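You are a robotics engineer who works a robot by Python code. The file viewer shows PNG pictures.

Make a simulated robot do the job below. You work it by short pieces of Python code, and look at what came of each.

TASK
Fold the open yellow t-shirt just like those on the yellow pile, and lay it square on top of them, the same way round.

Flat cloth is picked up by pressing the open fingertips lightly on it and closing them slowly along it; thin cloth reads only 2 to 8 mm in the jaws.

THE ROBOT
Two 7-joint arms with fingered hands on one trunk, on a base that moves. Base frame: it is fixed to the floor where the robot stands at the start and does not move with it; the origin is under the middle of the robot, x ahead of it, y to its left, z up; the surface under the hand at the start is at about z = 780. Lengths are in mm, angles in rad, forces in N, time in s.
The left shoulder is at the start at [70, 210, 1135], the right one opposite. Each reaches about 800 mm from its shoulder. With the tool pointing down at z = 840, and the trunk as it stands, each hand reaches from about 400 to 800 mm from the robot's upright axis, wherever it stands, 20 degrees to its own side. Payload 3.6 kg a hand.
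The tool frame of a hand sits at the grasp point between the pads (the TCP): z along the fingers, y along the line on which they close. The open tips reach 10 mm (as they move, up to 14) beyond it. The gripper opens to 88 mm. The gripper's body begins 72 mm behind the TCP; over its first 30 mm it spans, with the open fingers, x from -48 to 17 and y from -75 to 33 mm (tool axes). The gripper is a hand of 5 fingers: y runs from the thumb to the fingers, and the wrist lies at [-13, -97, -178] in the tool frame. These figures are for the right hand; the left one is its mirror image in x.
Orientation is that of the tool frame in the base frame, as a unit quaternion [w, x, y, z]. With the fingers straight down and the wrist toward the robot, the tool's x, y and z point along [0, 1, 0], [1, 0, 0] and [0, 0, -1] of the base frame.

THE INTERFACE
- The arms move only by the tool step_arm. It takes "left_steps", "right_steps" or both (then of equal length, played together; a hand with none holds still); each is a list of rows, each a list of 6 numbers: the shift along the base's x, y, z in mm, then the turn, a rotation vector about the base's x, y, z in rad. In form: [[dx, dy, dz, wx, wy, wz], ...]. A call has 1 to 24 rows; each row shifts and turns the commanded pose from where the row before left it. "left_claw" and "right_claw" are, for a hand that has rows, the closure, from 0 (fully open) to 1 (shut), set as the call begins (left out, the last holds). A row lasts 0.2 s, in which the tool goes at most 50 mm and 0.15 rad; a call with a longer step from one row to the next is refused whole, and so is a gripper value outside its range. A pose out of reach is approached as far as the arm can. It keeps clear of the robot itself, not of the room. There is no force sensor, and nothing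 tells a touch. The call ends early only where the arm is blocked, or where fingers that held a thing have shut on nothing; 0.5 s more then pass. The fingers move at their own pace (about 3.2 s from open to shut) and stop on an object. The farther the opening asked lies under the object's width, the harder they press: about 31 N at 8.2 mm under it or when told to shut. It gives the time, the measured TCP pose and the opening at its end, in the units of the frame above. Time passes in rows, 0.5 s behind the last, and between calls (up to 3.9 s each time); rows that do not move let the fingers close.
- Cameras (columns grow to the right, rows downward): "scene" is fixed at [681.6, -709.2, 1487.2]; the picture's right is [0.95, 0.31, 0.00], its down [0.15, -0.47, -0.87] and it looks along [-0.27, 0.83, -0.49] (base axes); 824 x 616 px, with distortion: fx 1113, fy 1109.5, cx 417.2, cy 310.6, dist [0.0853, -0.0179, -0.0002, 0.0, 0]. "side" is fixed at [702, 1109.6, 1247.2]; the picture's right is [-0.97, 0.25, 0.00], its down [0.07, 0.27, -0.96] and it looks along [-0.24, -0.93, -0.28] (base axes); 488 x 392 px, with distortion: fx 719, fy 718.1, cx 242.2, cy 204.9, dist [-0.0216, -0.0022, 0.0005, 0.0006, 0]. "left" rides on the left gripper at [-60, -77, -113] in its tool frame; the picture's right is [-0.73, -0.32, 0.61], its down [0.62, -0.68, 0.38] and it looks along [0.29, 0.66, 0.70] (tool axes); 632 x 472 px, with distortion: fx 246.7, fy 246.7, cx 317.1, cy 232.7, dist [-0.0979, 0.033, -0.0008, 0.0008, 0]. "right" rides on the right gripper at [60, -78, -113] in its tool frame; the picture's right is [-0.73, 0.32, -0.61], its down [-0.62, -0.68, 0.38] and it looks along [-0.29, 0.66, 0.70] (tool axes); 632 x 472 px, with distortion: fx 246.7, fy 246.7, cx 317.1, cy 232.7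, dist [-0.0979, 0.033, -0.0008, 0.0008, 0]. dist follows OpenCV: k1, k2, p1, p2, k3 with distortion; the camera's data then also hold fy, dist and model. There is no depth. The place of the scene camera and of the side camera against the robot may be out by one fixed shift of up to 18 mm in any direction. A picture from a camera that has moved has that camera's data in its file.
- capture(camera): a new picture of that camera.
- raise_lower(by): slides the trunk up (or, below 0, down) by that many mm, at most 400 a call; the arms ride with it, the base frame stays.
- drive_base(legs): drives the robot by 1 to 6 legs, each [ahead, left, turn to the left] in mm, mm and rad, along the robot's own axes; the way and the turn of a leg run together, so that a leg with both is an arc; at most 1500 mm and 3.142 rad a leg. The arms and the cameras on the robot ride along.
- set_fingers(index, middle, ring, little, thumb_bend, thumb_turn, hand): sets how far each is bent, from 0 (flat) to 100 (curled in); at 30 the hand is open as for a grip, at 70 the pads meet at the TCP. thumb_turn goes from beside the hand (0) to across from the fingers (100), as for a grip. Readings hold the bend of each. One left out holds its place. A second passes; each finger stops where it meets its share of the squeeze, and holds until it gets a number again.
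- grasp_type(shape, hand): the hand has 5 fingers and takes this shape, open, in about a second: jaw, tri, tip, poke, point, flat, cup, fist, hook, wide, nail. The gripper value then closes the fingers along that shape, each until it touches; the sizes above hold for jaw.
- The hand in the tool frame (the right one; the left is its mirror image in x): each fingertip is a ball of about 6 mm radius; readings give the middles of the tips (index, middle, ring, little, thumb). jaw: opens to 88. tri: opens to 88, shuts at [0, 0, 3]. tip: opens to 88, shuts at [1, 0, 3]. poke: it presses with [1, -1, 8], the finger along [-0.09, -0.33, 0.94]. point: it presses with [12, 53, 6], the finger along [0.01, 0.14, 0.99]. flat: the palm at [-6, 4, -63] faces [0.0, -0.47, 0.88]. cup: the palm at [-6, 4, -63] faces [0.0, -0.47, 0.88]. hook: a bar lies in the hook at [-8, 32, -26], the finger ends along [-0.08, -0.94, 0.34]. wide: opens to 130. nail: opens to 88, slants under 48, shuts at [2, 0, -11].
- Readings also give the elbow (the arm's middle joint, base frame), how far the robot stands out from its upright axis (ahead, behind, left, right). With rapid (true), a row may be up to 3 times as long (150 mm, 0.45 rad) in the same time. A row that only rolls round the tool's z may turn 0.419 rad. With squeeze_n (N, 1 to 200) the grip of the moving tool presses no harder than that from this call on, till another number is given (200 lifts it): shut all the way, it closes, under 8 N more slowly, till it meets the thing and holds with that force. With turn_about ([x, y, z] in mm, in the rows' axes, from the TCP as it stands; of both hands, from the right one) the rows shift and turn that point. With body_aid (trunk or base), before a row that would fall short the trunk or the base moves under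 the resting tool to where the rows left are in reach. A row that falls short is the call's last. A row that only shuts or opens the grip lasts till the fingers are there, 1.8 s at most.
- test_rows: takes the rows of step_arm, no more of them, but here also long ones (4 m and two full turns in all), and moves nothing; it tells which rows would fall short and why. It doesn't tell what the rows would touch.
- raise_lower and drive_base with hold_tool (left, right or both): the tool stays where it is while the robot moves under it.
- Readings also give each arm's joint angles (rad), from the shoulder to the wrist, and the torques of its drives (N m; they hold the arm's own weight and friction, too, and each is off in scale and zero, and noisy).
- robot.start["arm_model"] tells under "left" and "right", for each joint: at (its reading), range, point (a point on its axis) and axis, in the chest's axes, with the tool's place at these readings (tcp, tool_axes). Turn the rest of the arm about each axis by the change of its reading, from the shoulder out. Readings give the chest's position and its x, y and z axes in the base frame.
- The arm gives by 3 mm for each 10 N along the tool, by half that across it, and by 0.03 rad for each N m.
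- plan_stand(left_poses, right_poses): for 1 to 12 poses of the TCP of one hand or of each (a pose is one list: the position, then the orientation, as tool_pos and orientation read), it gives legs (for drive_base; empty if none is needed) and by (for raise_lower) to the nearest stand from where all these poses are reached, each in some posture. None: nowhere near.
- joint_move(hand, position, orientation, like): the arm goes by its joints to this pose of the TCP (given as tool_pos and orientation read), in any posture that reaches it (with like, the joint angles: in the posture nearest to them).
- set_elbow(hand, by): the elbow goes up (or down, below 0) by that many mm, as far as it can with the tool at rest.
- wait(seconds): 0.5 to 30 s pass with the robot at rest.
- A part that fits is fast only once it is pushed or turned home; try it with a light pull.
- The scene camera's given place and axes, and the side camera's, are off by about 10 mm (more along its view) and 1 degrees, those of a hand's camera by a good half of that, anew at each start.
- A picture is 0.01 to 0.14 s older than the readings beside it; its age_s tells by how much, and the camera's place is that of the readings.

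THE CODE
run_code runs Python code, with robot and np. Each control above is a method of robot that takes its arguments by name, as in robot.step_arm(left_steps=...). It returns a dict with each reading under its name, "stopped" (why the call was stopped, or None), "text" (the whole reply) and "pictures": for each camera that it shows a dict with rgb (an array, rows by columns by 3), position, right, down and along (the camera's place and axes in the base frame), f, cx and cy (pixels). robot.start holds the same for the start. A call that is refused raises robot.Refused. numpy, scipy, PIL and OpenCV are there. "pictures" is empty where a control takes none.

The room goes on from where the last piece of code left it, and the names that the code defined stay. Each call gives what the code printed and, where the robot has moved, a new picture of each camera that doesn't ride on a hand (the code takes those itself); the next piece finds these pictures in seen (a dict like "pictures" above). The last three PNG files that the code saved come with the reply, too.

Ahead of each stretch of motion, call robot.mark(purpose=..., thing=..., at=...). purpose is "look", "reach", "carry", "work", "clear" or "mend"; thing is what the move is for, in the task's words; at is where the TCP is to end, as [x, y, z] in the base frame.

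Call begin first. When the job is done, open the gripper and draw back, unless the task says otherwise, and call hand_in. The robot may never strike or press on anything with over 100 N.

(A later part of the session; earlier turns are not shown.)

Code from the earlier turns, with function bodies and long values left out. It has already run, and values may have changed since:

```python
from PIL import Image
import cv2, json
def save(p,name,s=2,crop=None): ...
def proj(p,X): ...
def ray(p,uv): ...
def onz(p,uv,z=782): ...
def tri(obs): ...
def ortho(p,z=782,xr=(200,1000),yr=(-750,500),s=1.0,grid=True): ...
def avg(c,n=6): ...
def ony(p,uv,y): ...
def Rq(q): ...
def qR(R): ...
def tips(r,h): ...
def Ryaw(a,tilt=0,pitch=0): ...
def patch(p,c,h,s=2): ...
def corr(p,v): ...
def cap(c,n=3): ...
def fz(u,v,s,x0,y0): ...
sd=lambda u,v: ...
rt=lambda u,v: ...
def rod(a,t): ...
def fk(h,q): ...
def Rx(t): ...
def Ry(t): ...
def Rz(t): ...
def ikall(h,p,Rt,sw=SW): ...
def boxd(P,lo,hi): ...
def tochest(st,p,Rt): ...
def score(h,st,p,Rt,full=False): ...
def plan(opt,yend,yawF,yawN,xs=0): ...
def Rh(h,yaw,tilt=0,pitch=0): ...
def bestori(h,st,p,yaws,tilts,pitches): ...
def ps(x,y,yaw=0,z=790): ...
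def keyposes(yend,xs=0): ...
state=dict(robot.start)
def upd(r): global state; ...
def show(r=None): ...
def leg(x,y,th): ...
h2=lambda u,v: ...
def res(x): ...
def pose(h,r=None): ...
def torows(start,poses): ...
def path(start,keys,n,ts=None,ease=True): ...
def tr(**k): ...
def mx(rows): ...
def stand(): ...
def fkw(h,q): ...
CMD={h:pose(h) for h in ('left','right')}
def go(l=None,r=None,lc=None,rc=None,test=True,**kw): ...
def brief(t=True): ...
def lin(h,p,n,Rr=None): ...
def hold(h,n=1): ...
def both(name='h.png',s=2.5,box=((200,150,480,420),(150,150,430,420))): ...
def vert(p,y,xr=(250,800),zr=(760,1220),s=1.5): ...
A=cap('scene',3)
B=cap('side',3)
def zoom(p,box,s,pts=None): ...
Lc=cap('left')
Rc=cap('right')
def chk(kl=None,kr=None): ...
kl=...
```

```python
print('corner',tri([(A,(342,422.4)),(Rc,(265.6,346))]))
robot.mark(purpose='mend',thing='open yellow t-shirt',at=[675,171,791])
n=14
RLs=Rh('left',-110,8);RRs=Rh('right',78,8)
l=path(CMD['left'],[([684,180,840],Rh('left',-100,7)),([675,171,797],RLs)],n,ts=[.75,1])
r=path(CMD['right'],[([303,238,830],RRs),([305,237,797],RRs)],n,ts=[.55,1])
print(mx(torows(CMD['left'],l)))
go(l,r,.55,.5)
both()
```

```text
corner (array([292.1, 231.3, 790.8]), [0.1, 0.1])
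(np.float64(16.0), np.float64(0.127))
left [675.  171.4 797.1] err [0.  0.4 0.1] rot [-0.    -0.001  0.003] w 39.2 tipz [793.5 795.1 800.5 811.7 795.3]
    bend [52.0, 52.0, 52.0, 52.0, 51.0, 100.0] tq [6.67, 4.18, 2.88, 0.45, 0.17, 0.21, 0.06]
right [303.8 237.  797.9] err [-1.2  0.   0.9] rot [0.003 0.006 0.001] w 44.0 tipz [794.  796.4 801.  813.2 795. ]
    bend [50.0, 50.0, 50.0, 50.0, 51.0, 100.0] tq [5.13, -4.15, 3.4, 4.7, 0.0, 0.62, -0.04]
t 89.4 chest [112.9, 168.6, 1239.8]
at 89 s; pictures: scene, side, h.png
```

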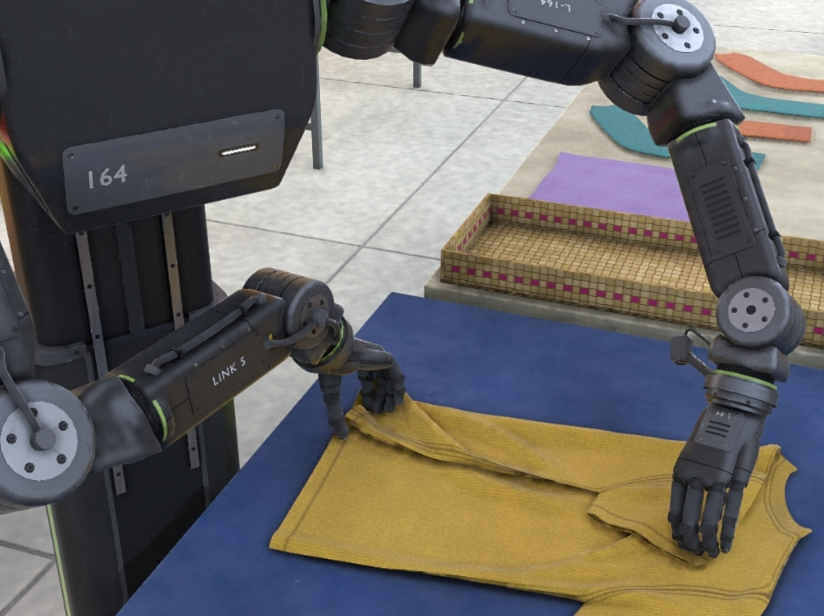

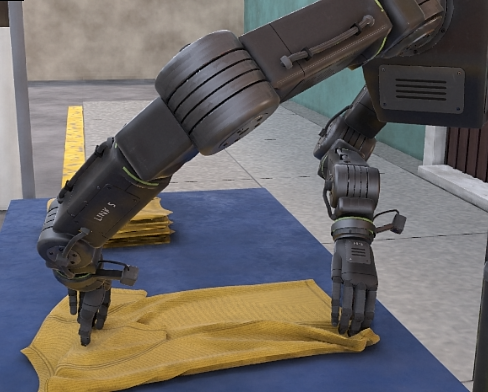

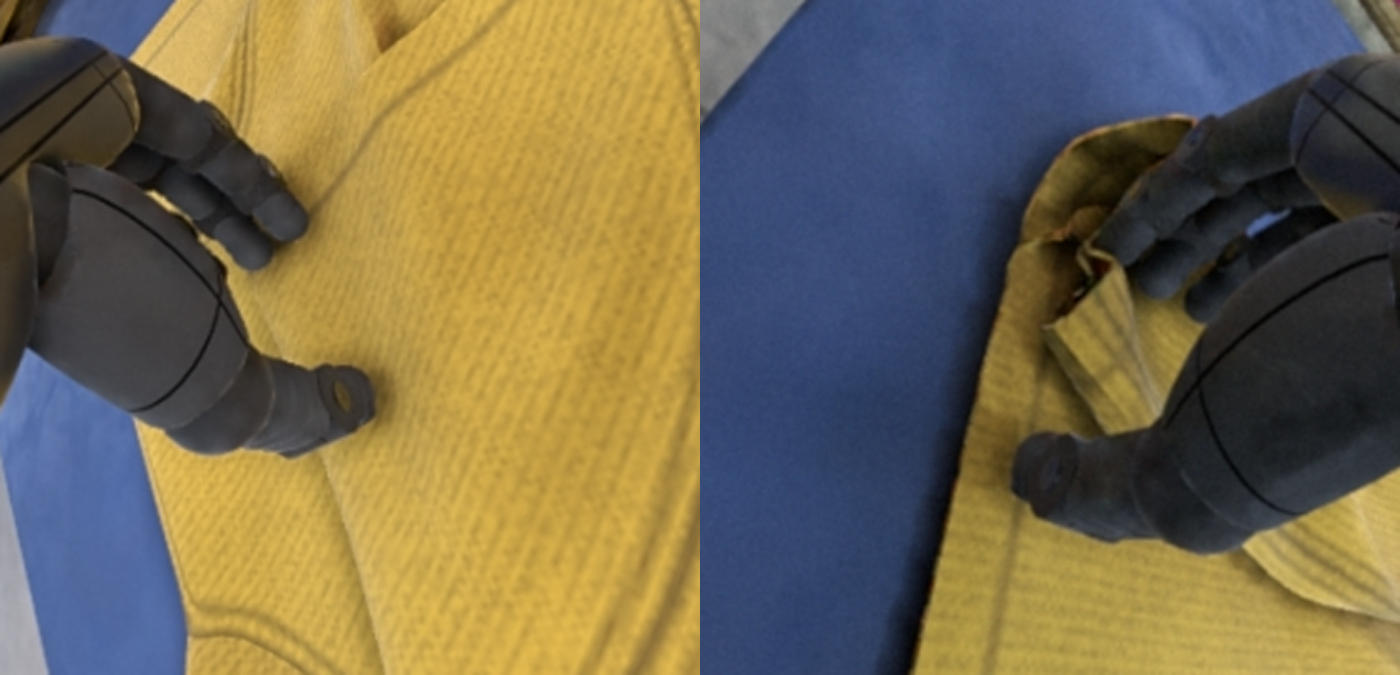

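```python
go(lin('left',[675,171,791],2),lin('right',[306,242,795.5],2),test=False)
go(hold('left'),hold('right'),1,1,test=False)
both('a.png')
l=path(CMD['left'],[([674,180,835],RLs)],4);r=path(CMD['right'],[([305,248,822],Rh('right',78,8,8))],4)
go(l,r)
both('b.png')
```

```text
left [674.8 171.  793. ] err [-0.2  0.   2. ] rot [-0.002 -0.     0.004] w 39.2 tipz [789.4 791.3 796.4 807.7 791.1]
    bend [53.0, 52.0, 52.0, 52.0, 50.0, 100.0] tq [5.31, 4.33, 1.86, 0.34, 0.02, -0.02, 0.04]
right [304.3 242.2 796.8] err [-1.7  0.2  1.3] rot [0.003 0.006 0.001] w 43.5 tipz [793.4 795.3 799.9 812.1 793.9]
    bend [50.0, 50.0, 50.0, 50.0, 51.0, 100.0] tq [4.95, -4.76, 3.52, 5.0, 0.07, 0.47, -0.03]
t 90.4 chest [112.2, 168.7, 1239.9]
left [675.1 170.8 791. ] err [ 0.1 -0.2  0. ] rot [-0.    -0.001  0.003] w 0.0 tipz [791.5 795.8 793.5 806.1 804.9]
    bend [73.0, 76.0, 71.0, 71.0, 83.0, 100.0] tq [6.74, 4.61, 2.43, 0.38, 0.1, 0.26, 0.08]
right [304.5 241.8 796.7] err [-1.5 -0.2  1.2] rot [0.003 0.006 0.001] w 0.0 tipz [791.9 794.8 798.7 811.  793.5]
    bend [66.0, 71.0, 72.0, 72.0, 70.0, 100.0] tq [5.17, -5.11, 3.32, 5.27, -0.03, 0.32, -0.04]
t 93.5 chest [112.6, 168.3, 1239.7]
left [673.8 179.7 834.8] err [-0.2 -0.3 -0.2] rot [-0.    -0.001  0.003] w 0.0 tipz [834.6 837.4 837.6 849.8 846.7]
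    bend [73.0, 76.0, 71.0, 71.0, 70.0, 100.0] tq [6.25, 4.99, 3.06, 0.51, 0.27, 0.21, 0.04]
right [304.  248.6 823. ] err [-1.   0.6  1. ] rot [0.005 0.006 0.003] w 0.0 tipz [818.5 821.5 825.  837.1 819.1]
    bend [66.0, 71.0, 72.0, 72.0, 70.0, 100.0] tq [5.65, -4.31, 3.44, 5.22, 0.04, 0.68, 0.02]
t 95.3 chest [112.9, 168.7, 1239.8]
at 96 s; pictures: scene, side, a.png, b.png
```

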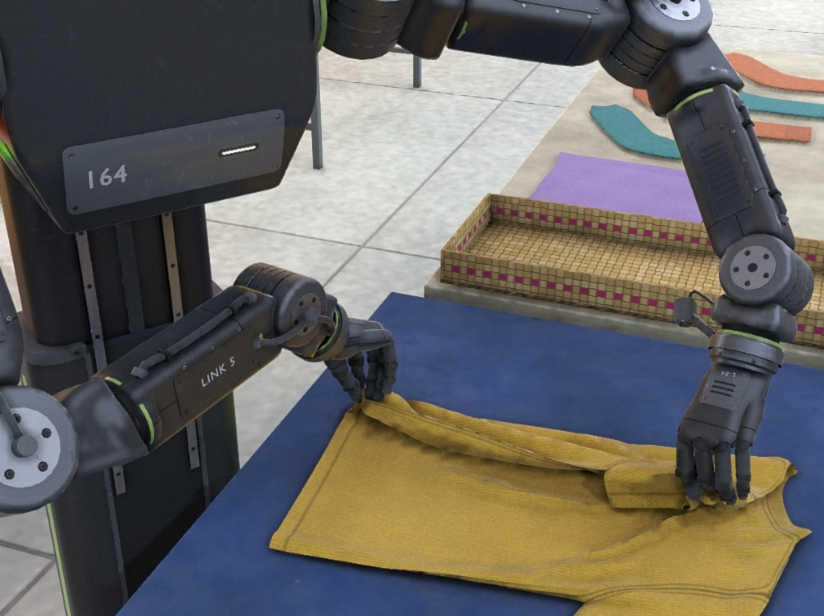

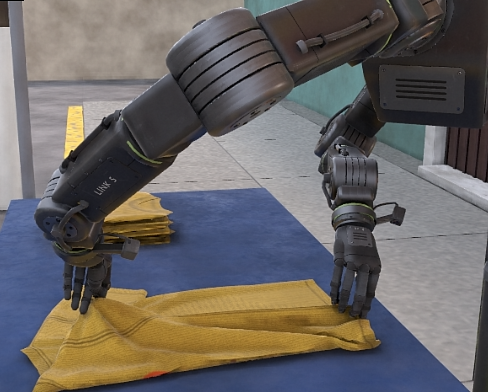

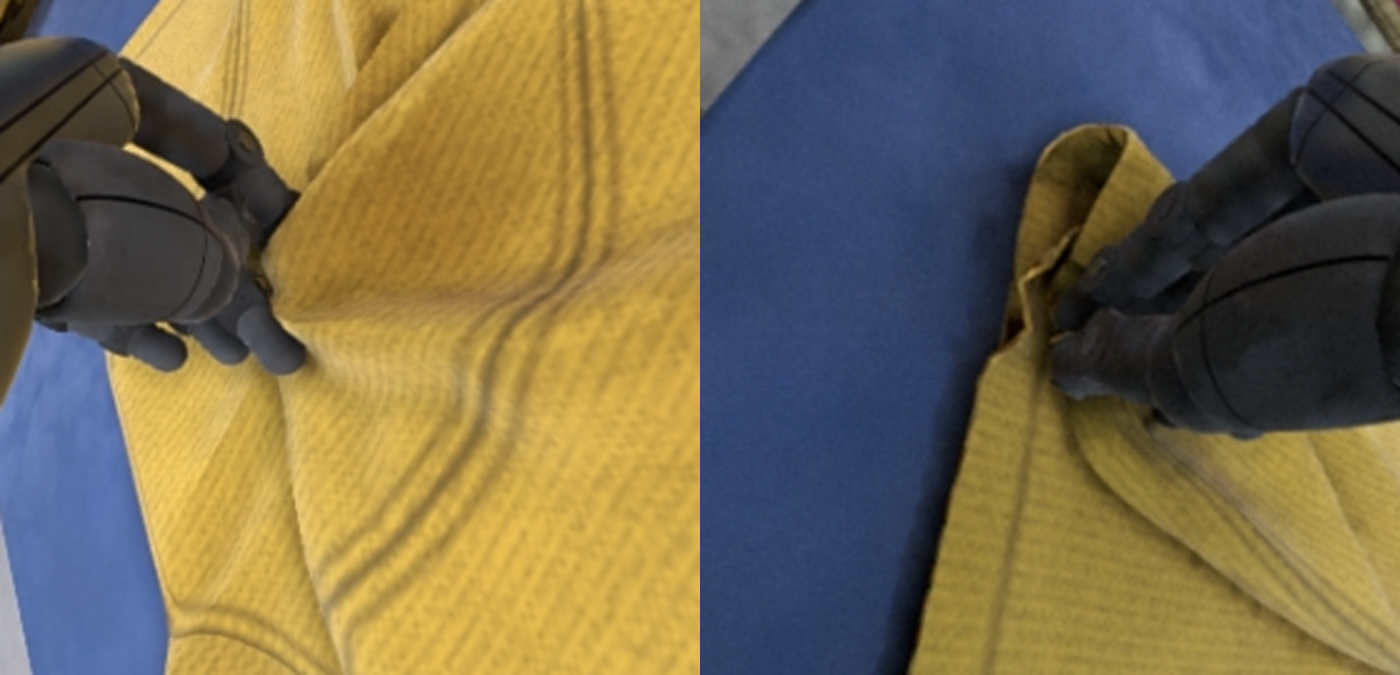

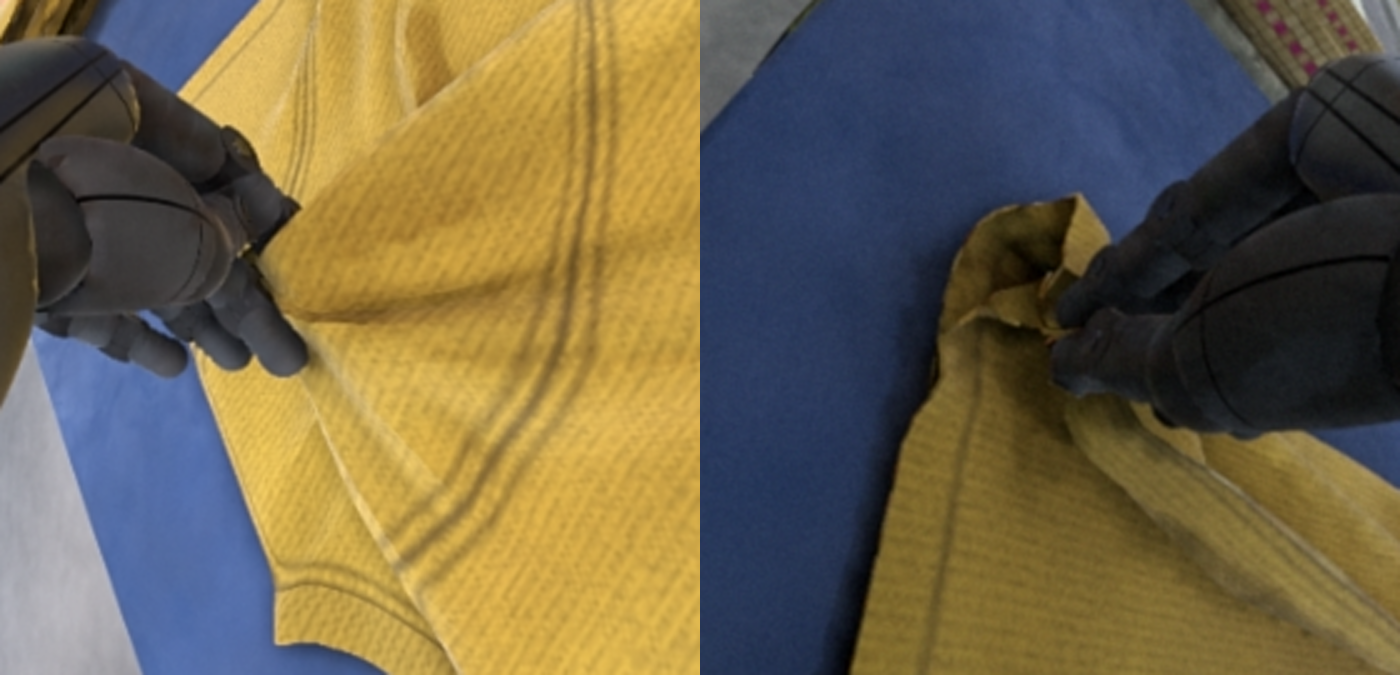

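```python
print(state['left_fingertips'])
n=11
l=path(CMD['left'],[([668,245,892],RLs),([662,315,905],RLs),([657,372,872],RLs)],n,ts=[.36,.68,1])
r=path(CMD['right'],[([302,262,858],Rh('right',78,8,18)),([299,288,872],Rh('right',78,8,25)),([296,321,848],Rh('right',80,8,30))],n,ts=[.36,.68,1])
print(mx(torows(CMD['left'],l)))
go(l,r)
both('b.png')
save(cap('scene',2),'a.png',2.5,(240,300,824,616))
```

```text
[[-6.6, 1.8, -0.7], [7.8, -10.8, -1.5], [24.4, 0.8, 0.6], [35.3, 4.4, -10.2], [0.5, 26.2, -12.0]]
(np.float64(27.6), np.float64(0.0))
left [657.1 372.1 871.9] err [ 0.1  0.1 -0.1] rot [-0.    -0.001  0.003] w 0.0 tipz [871.7 874.5 874.7 887.1 883.7]
    bend [73.0, 76.0, 71.0, 71.0, 70.0, 100.0] tq [2.05, 4.77, 2.62, -0.23, 0.2, -0.11, 0.12]
right [294.9 320.9 848.6] err [-1.1 -0.1  0.6] rot [0.004 0.007 0.   ] w 0.0 tipz [846.8 848.5 850.5 861.4 843.8]
    bend [65.0, 71.0, 72.0, 72.0, 70.0, 100.0] tq [4.55, -5.79, 3.12, 5.68, 0.1, 0.88, -0.06]
t 98.8 chest [112.5, 169.5, 1239.5]
at 99 s; pictures: scene, side, b.png, a.png
```

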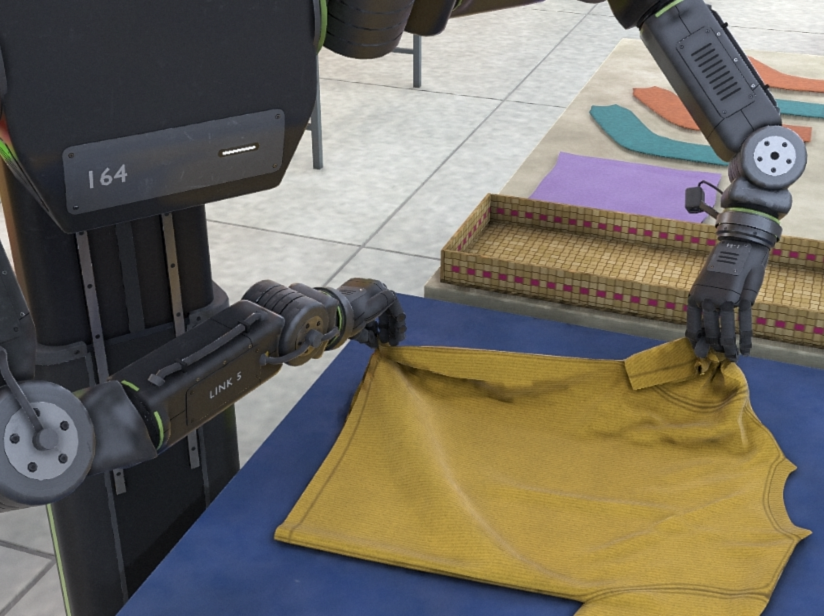

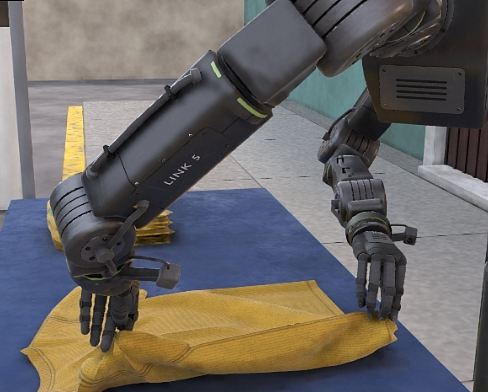

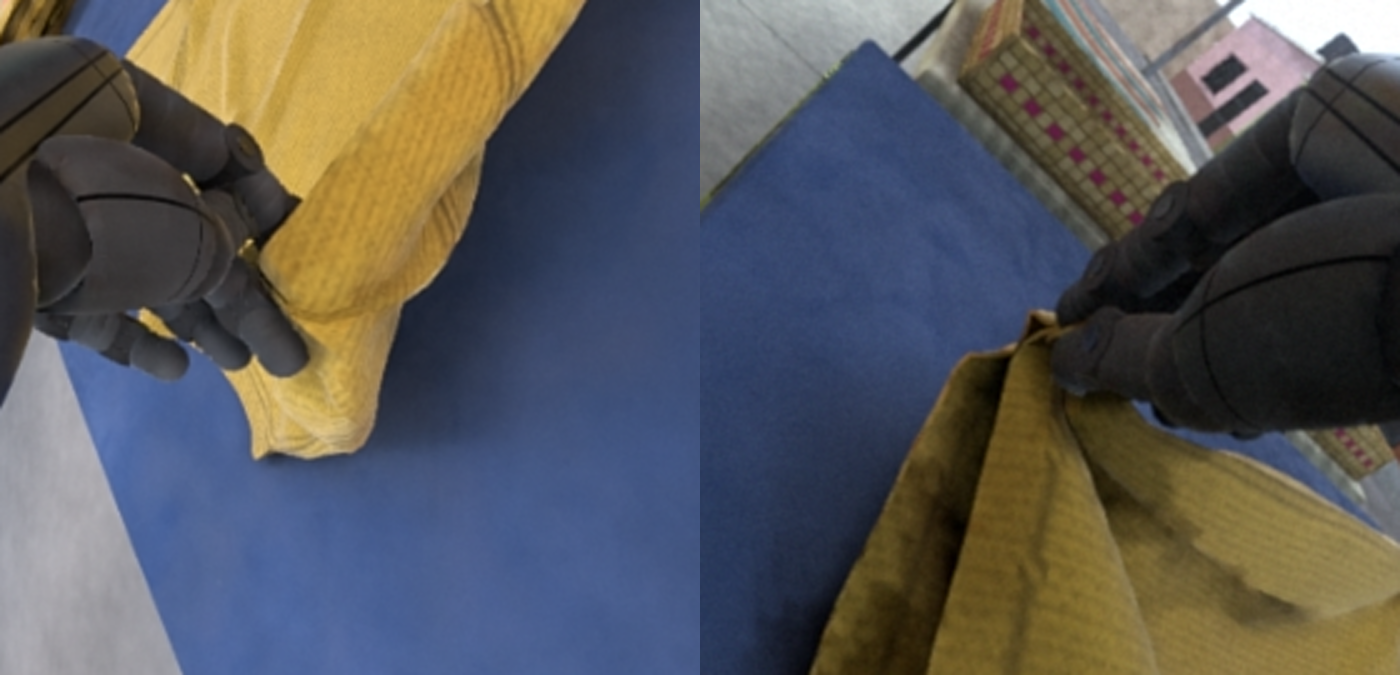

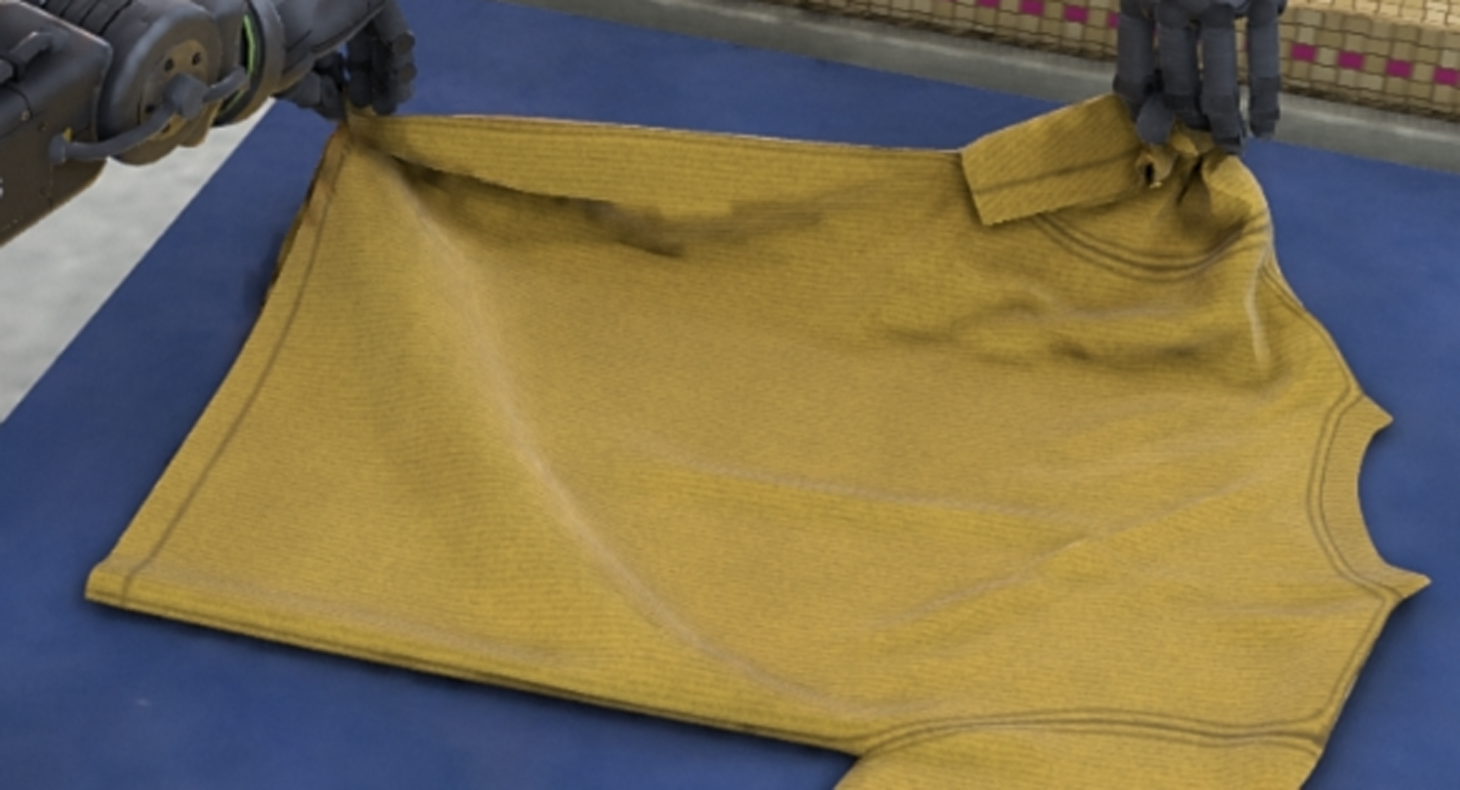

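```python
robot.mark(purpose='work',thing='open yellow t-shirt',at=[668,272,805])
n=10
l=path(CMD['left'],[([661,330,870],RLs),([665,297,845],RLs),([667,283,818],RLs)],n,ts=[.36,.7,1])
r=path(CMD['right'],[([298,290,852],Rh('right',78,8,24)),([301,260,836],Rh('right',78,8,14)),([302,244,812],Rh('right',78,8,6))],n,ts=[.36,.7,1])
go(l,r)
A=cap('scene',2);B=cap('side',2)
Image.fromarray(np.hstack([ortho(p,785,(250,820),(-80,380),1.75) for p in (A,B)])).save('a.png')
both('b.png')
```

```text
left [666.9 283.6 818. ] err [-0.1  0.6  0. ] rot [0.    0.001 0.003] w 0.0 tipz [817.8 820.6 820.8 833.1 829.8]
    bend [73.0, 76.0, 71.0, 71.0, 70.0, 100.0] tq [4.26, 4.79, 2.38, 0.17, 0.29, -0.02, 0.05]
right [300.9 243.8 812.9] err [-1.1 -0.2  0.9] rot [ 0.001  0.005 -0.003] w 0.0 tipz [807.9 811.3 814.9 827.1 808.8]
    bend [65.0, 71.0, 72.0, 72.0, 70.0, 100.0] tq [5.06, -4.68, 3.21, 4.71, 0.0, 0.42, 0.02]
t 101.2 chest [112.8, 169.1, 1239.5]
at 101 s; pictures: scene, side, a.png, b.png
```

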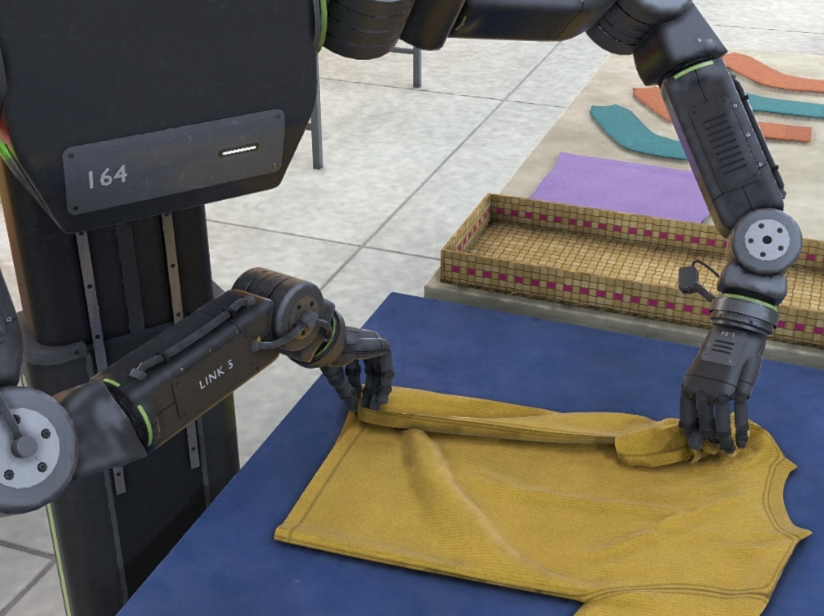

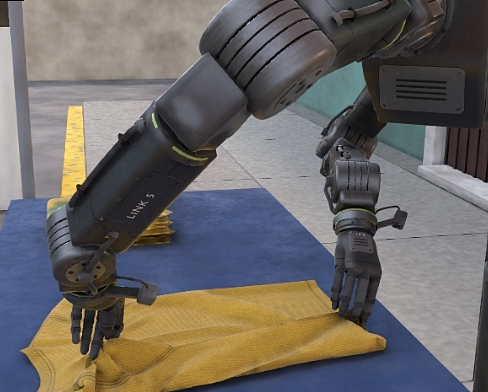

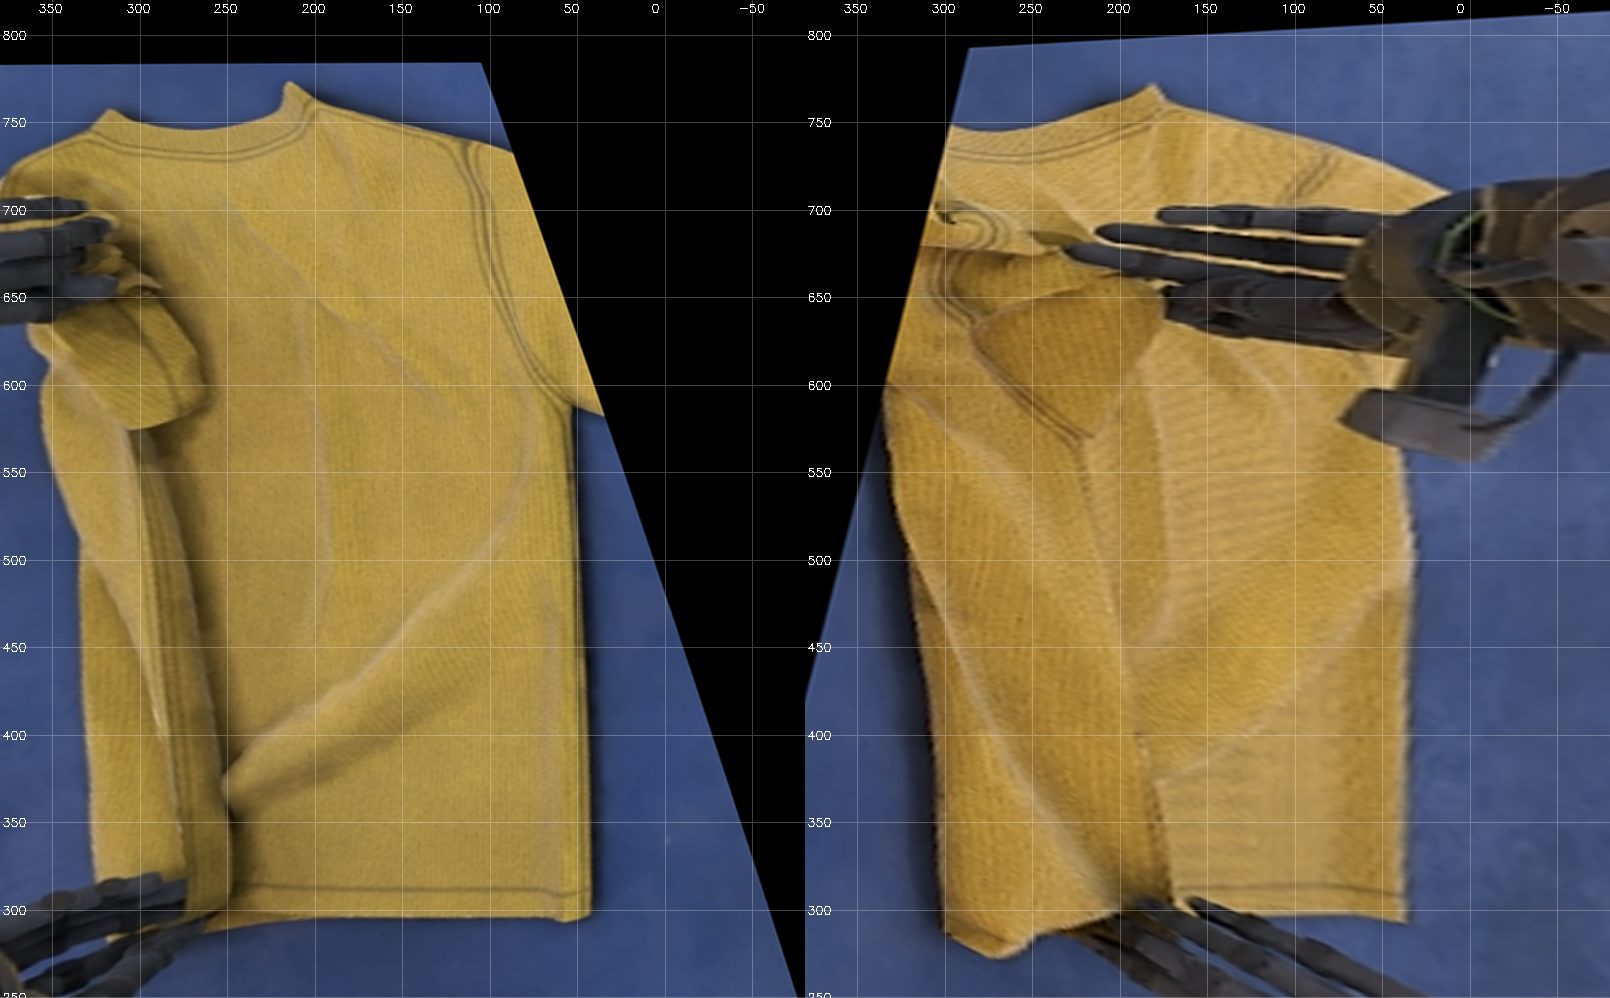

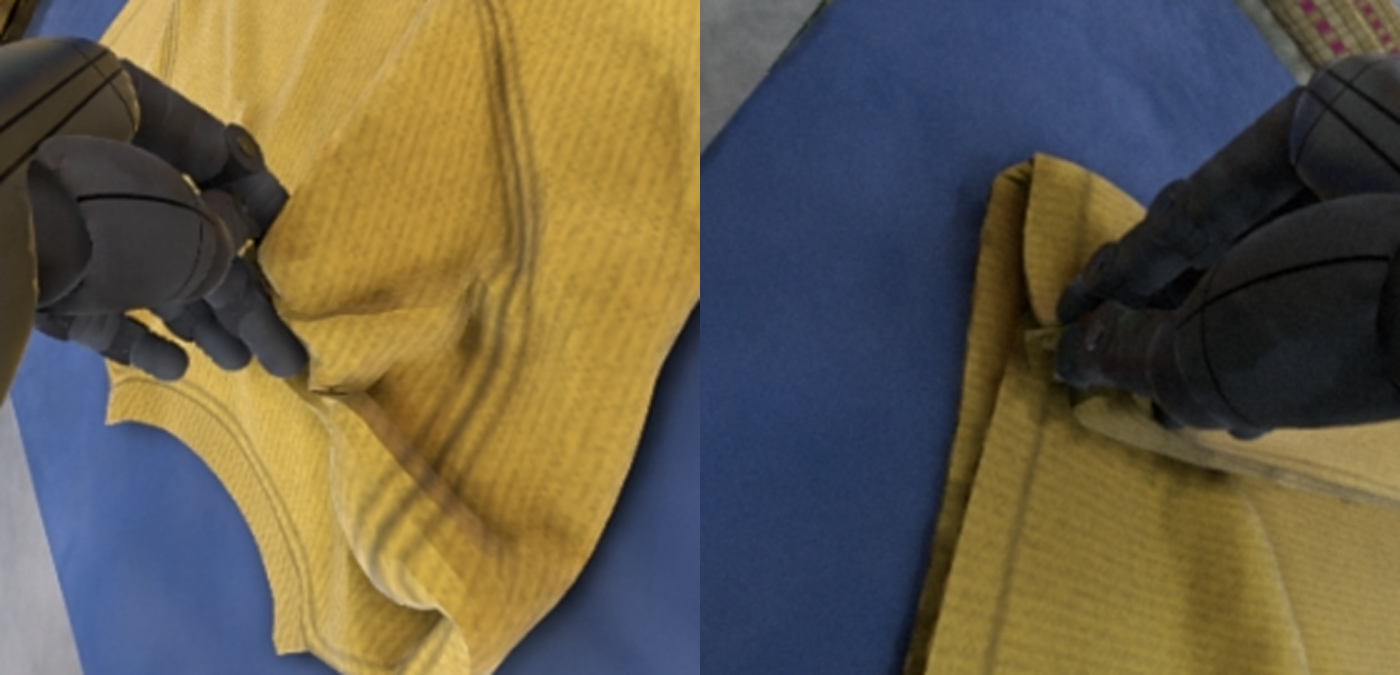

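```python
go(lin('left',[674,243,809],5),lin('right',[302,245,803],5,Rh('right',78,8,3)))
A=cap('scene',2);B=cap('side',2)
Image.fromarray(np.hstack([ortho(p,785,(250,820),(-80,380),1.75) for p in (A,B)])).save('a.png')
Lc=cap('left',2);save(Lc,'l.png')
Image.fromarray(ortho(Lc,790,(550,820),(150,400),3)).save('b.png')
```

```text
left [673.8 243.  809.2] err [-0.2  0.   0.2] rot [-0.    -0.001  0.003] w 0.0 tipz [809.  811.8 812.  824.4 821. ]
    bend [73.0, 76.0, 71.0, 71.0, 70.0, 100.0] tq [6.05, 4.34, 2.39, 0.5, 0.17, 0.11, 0.12]
right [300.9 245.2 803.8] err [-1.1  0.2  0.8] rot [ 0.005  0.004 -0.003] w 0.0 tipz [798.4 802.1 805.9 818.1 799.8]
    bend [65.0, 71.0, 72.0, 72.0, 70.0, 100.0] tq [5.28, -5.02, 4.04, 5.35, -0.08, 0.49, 0.05]
t 102.8 chest [112.8, 168.9, 1239.5]
at 103 s; pictures: scene, side, a.png, l.png, b.png
```

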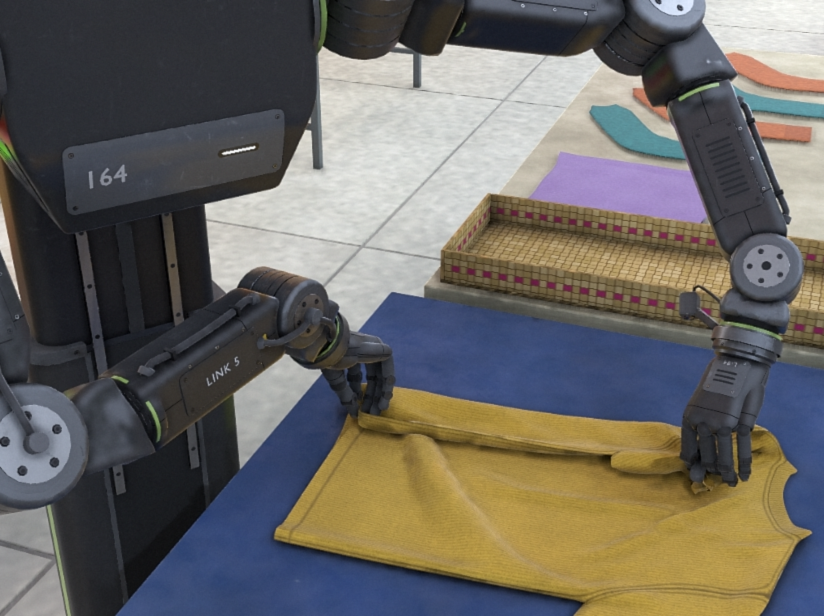

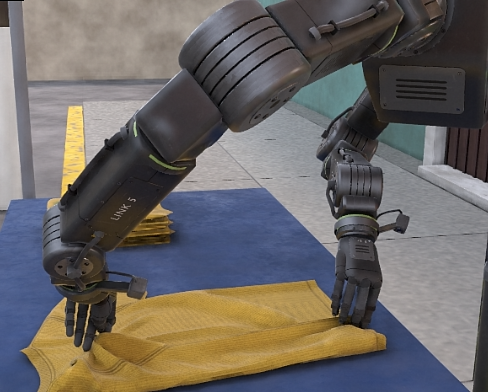

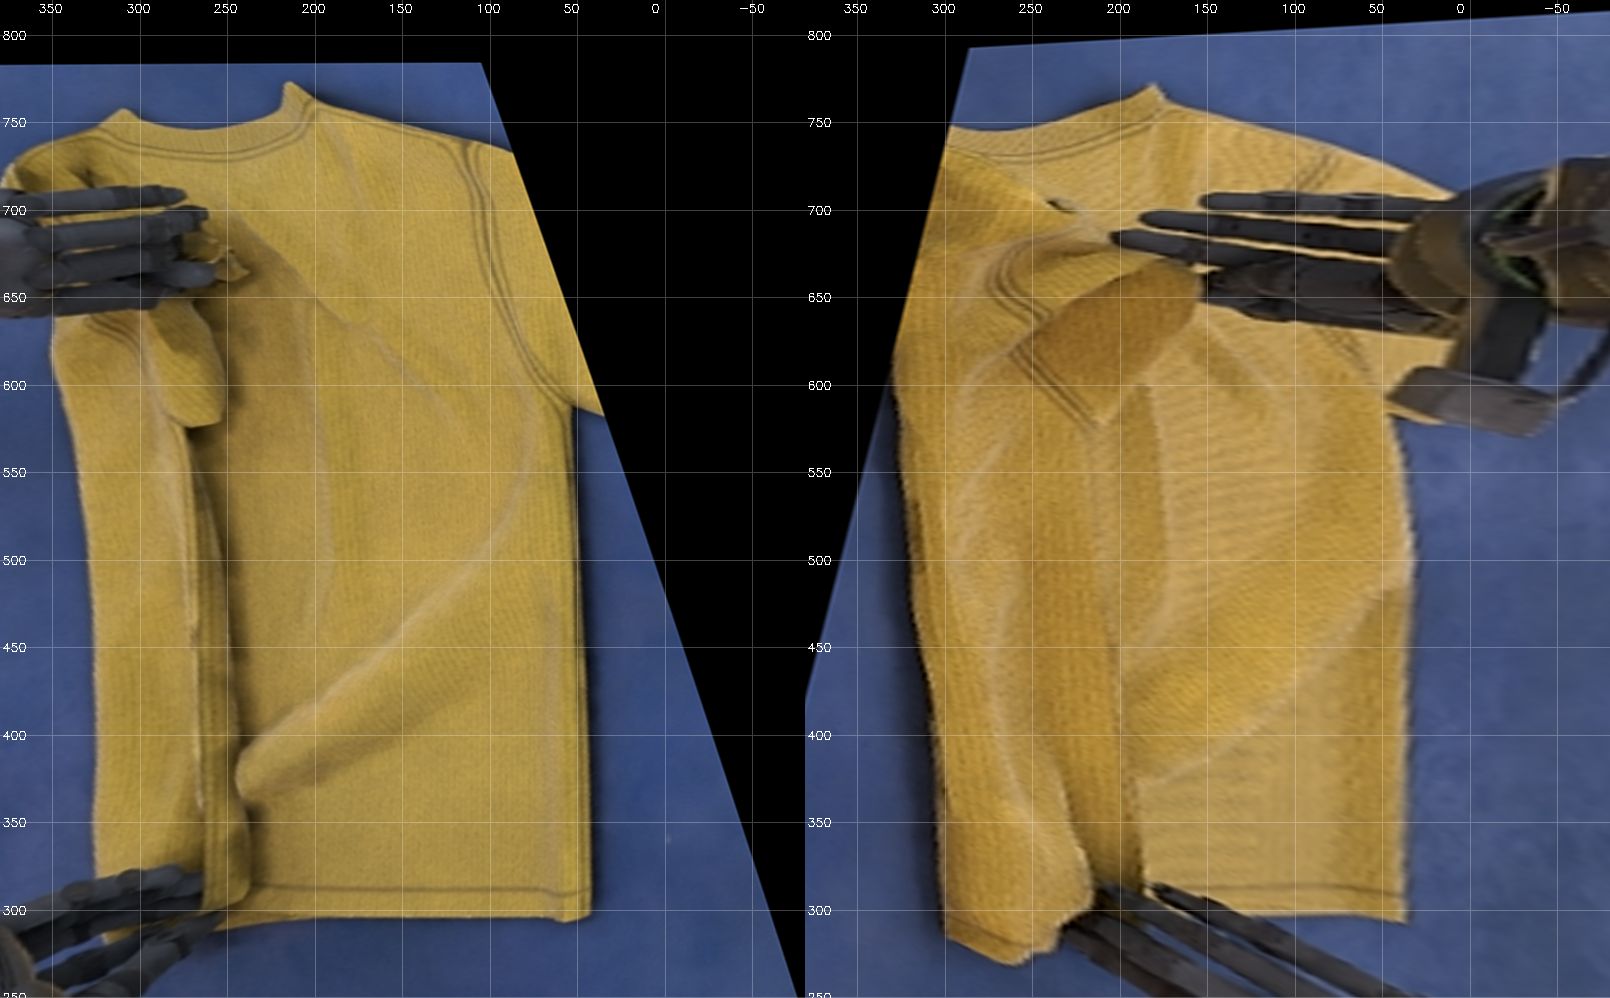

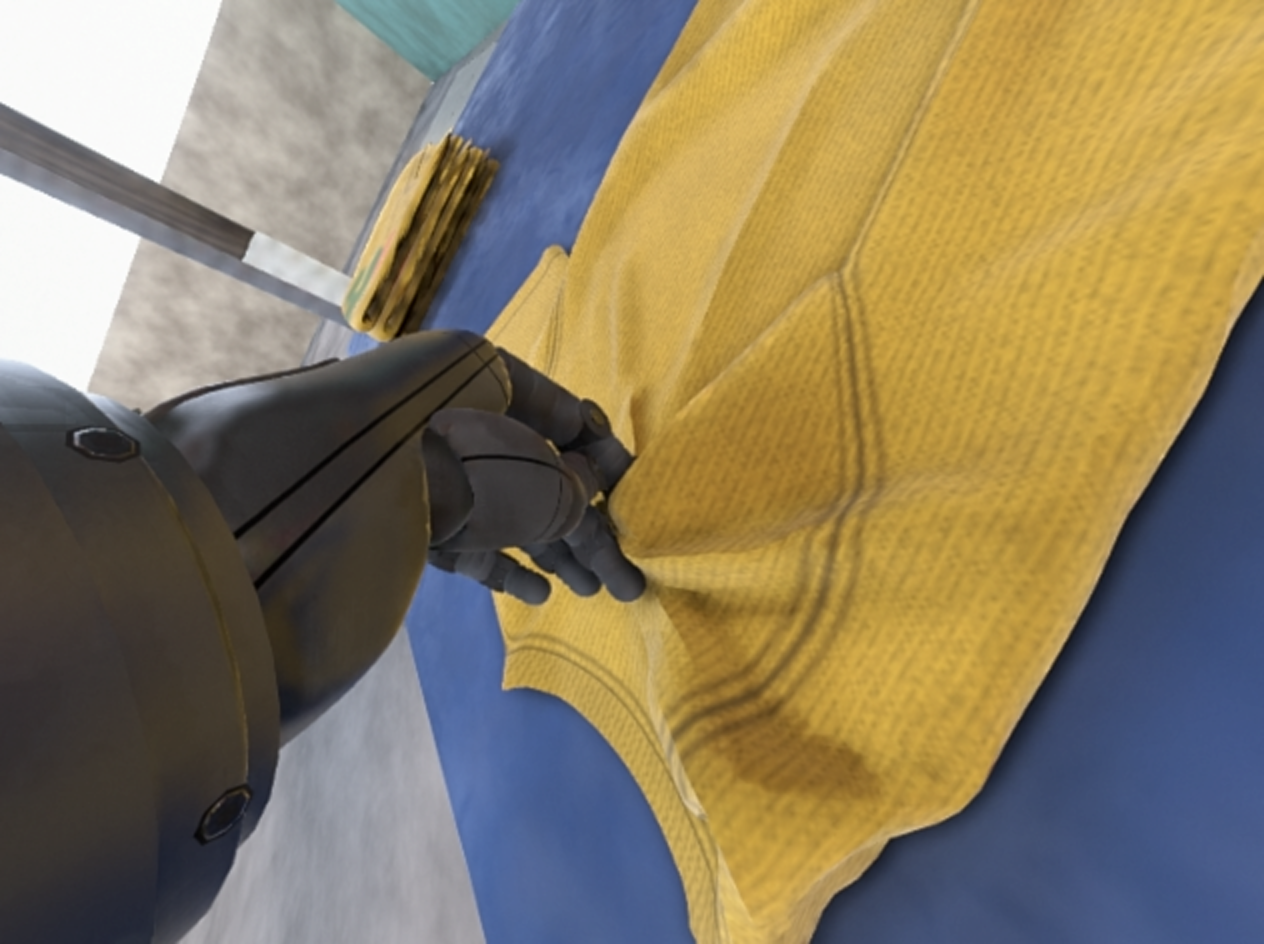

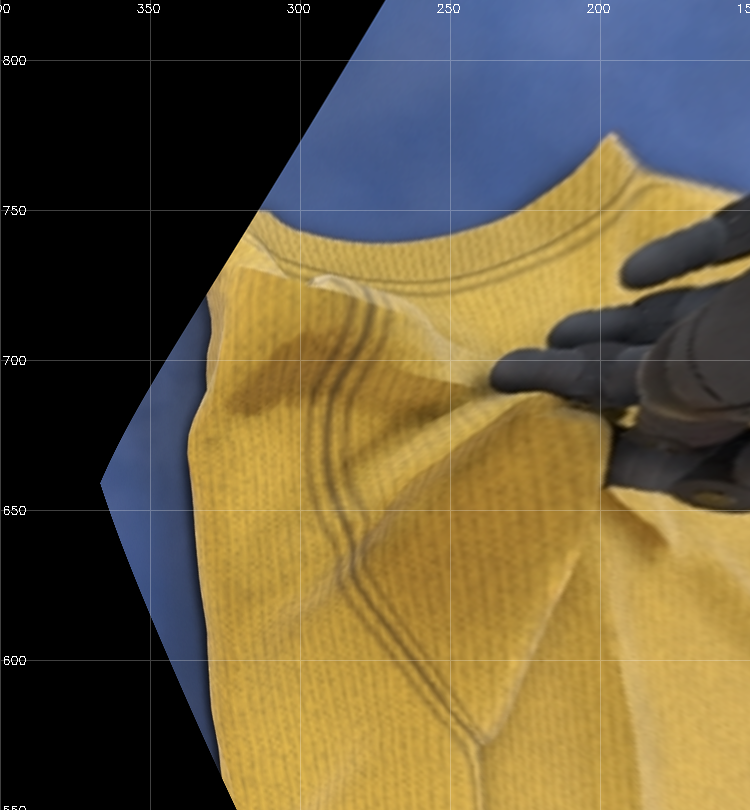

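```python
robot.mark(purpose='clear',thing='open yellow t-shirt',at=[678,215,850])
upd(robot.set_fingers(hand='left',index=22,middle=48,ring=30,little=30,thumb_bend=40));brief()
both('a.png')
go(path(CMD['left'],[([674,232,812],RLs),([676,212,835],RLs)],6,ease=False),path(CMD['right'],[([301,245,806],CMD['right'][1]),([300,244,820],CMD['right'][1])],6,ts=[.6,1],ease=False),None,.55)
both('b.png')
save(cap('scene',2),'c.png',2.5,(240,340,824,616))
```

```text
left [673.8 243.  809.3] err [-0.2  0.   0.3] rot [-0.    -0.001  0.003] w 77.2 tipz [808.6 807.6 812.  829.5 808.2]
    bend [26.0, 56.0, 30.0, 33.0, 41.0, 100.0] tq [5.67, 4.65, 2.57, 0.27, 0.2, -0.03, 0.08]
right [301.  245.2 804. ] err [-1.   0.2  1. ] rot [ 0.003  0.004 -0.001] w 0.0 tipz [798.6 802.3 806.1 818.3 800. ]
    bend [65.0, 71.0, 72.0, 72.0, 70.0, 100.0] tq [5.17, -5.01, 3.48, 4.84, 0.03, 0.53, -0.06]
t 104.4 chest [112.8, 168.9, 1239.5]
left [675.8 212.7 835.1] err [-0.2  0.7  0.1] rot [-0.    -0.001  0.003] w 82.0 tipz [836.1 832.1 838.3 855.9 834.2]
    bend [23.0, 48.0, 30.0, 31.0, 39.0, 100.0] tq [5.68, 3.75, 3.09, 0.4, 0.28, -0.04, 0.07]
right [298.4 244.3 821. ] err [-1.6  0.3  1. ] rot [ 0.003  0.004 -0.003] w 40.0 tipz [818.2 820.9 825.5 837.6 817.1]
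    bend [52.0, 52.0, 53.0, 52.0, 51.0, 100.0] tq [5.95, -4.56, 3.6, 5.19, 0.0, 0.51, -0.03]
t 106.9 chest [112.8, 168.9, 1239.5]
at 107 s; pictures: scene, side, a.png, b.png, c.png
```

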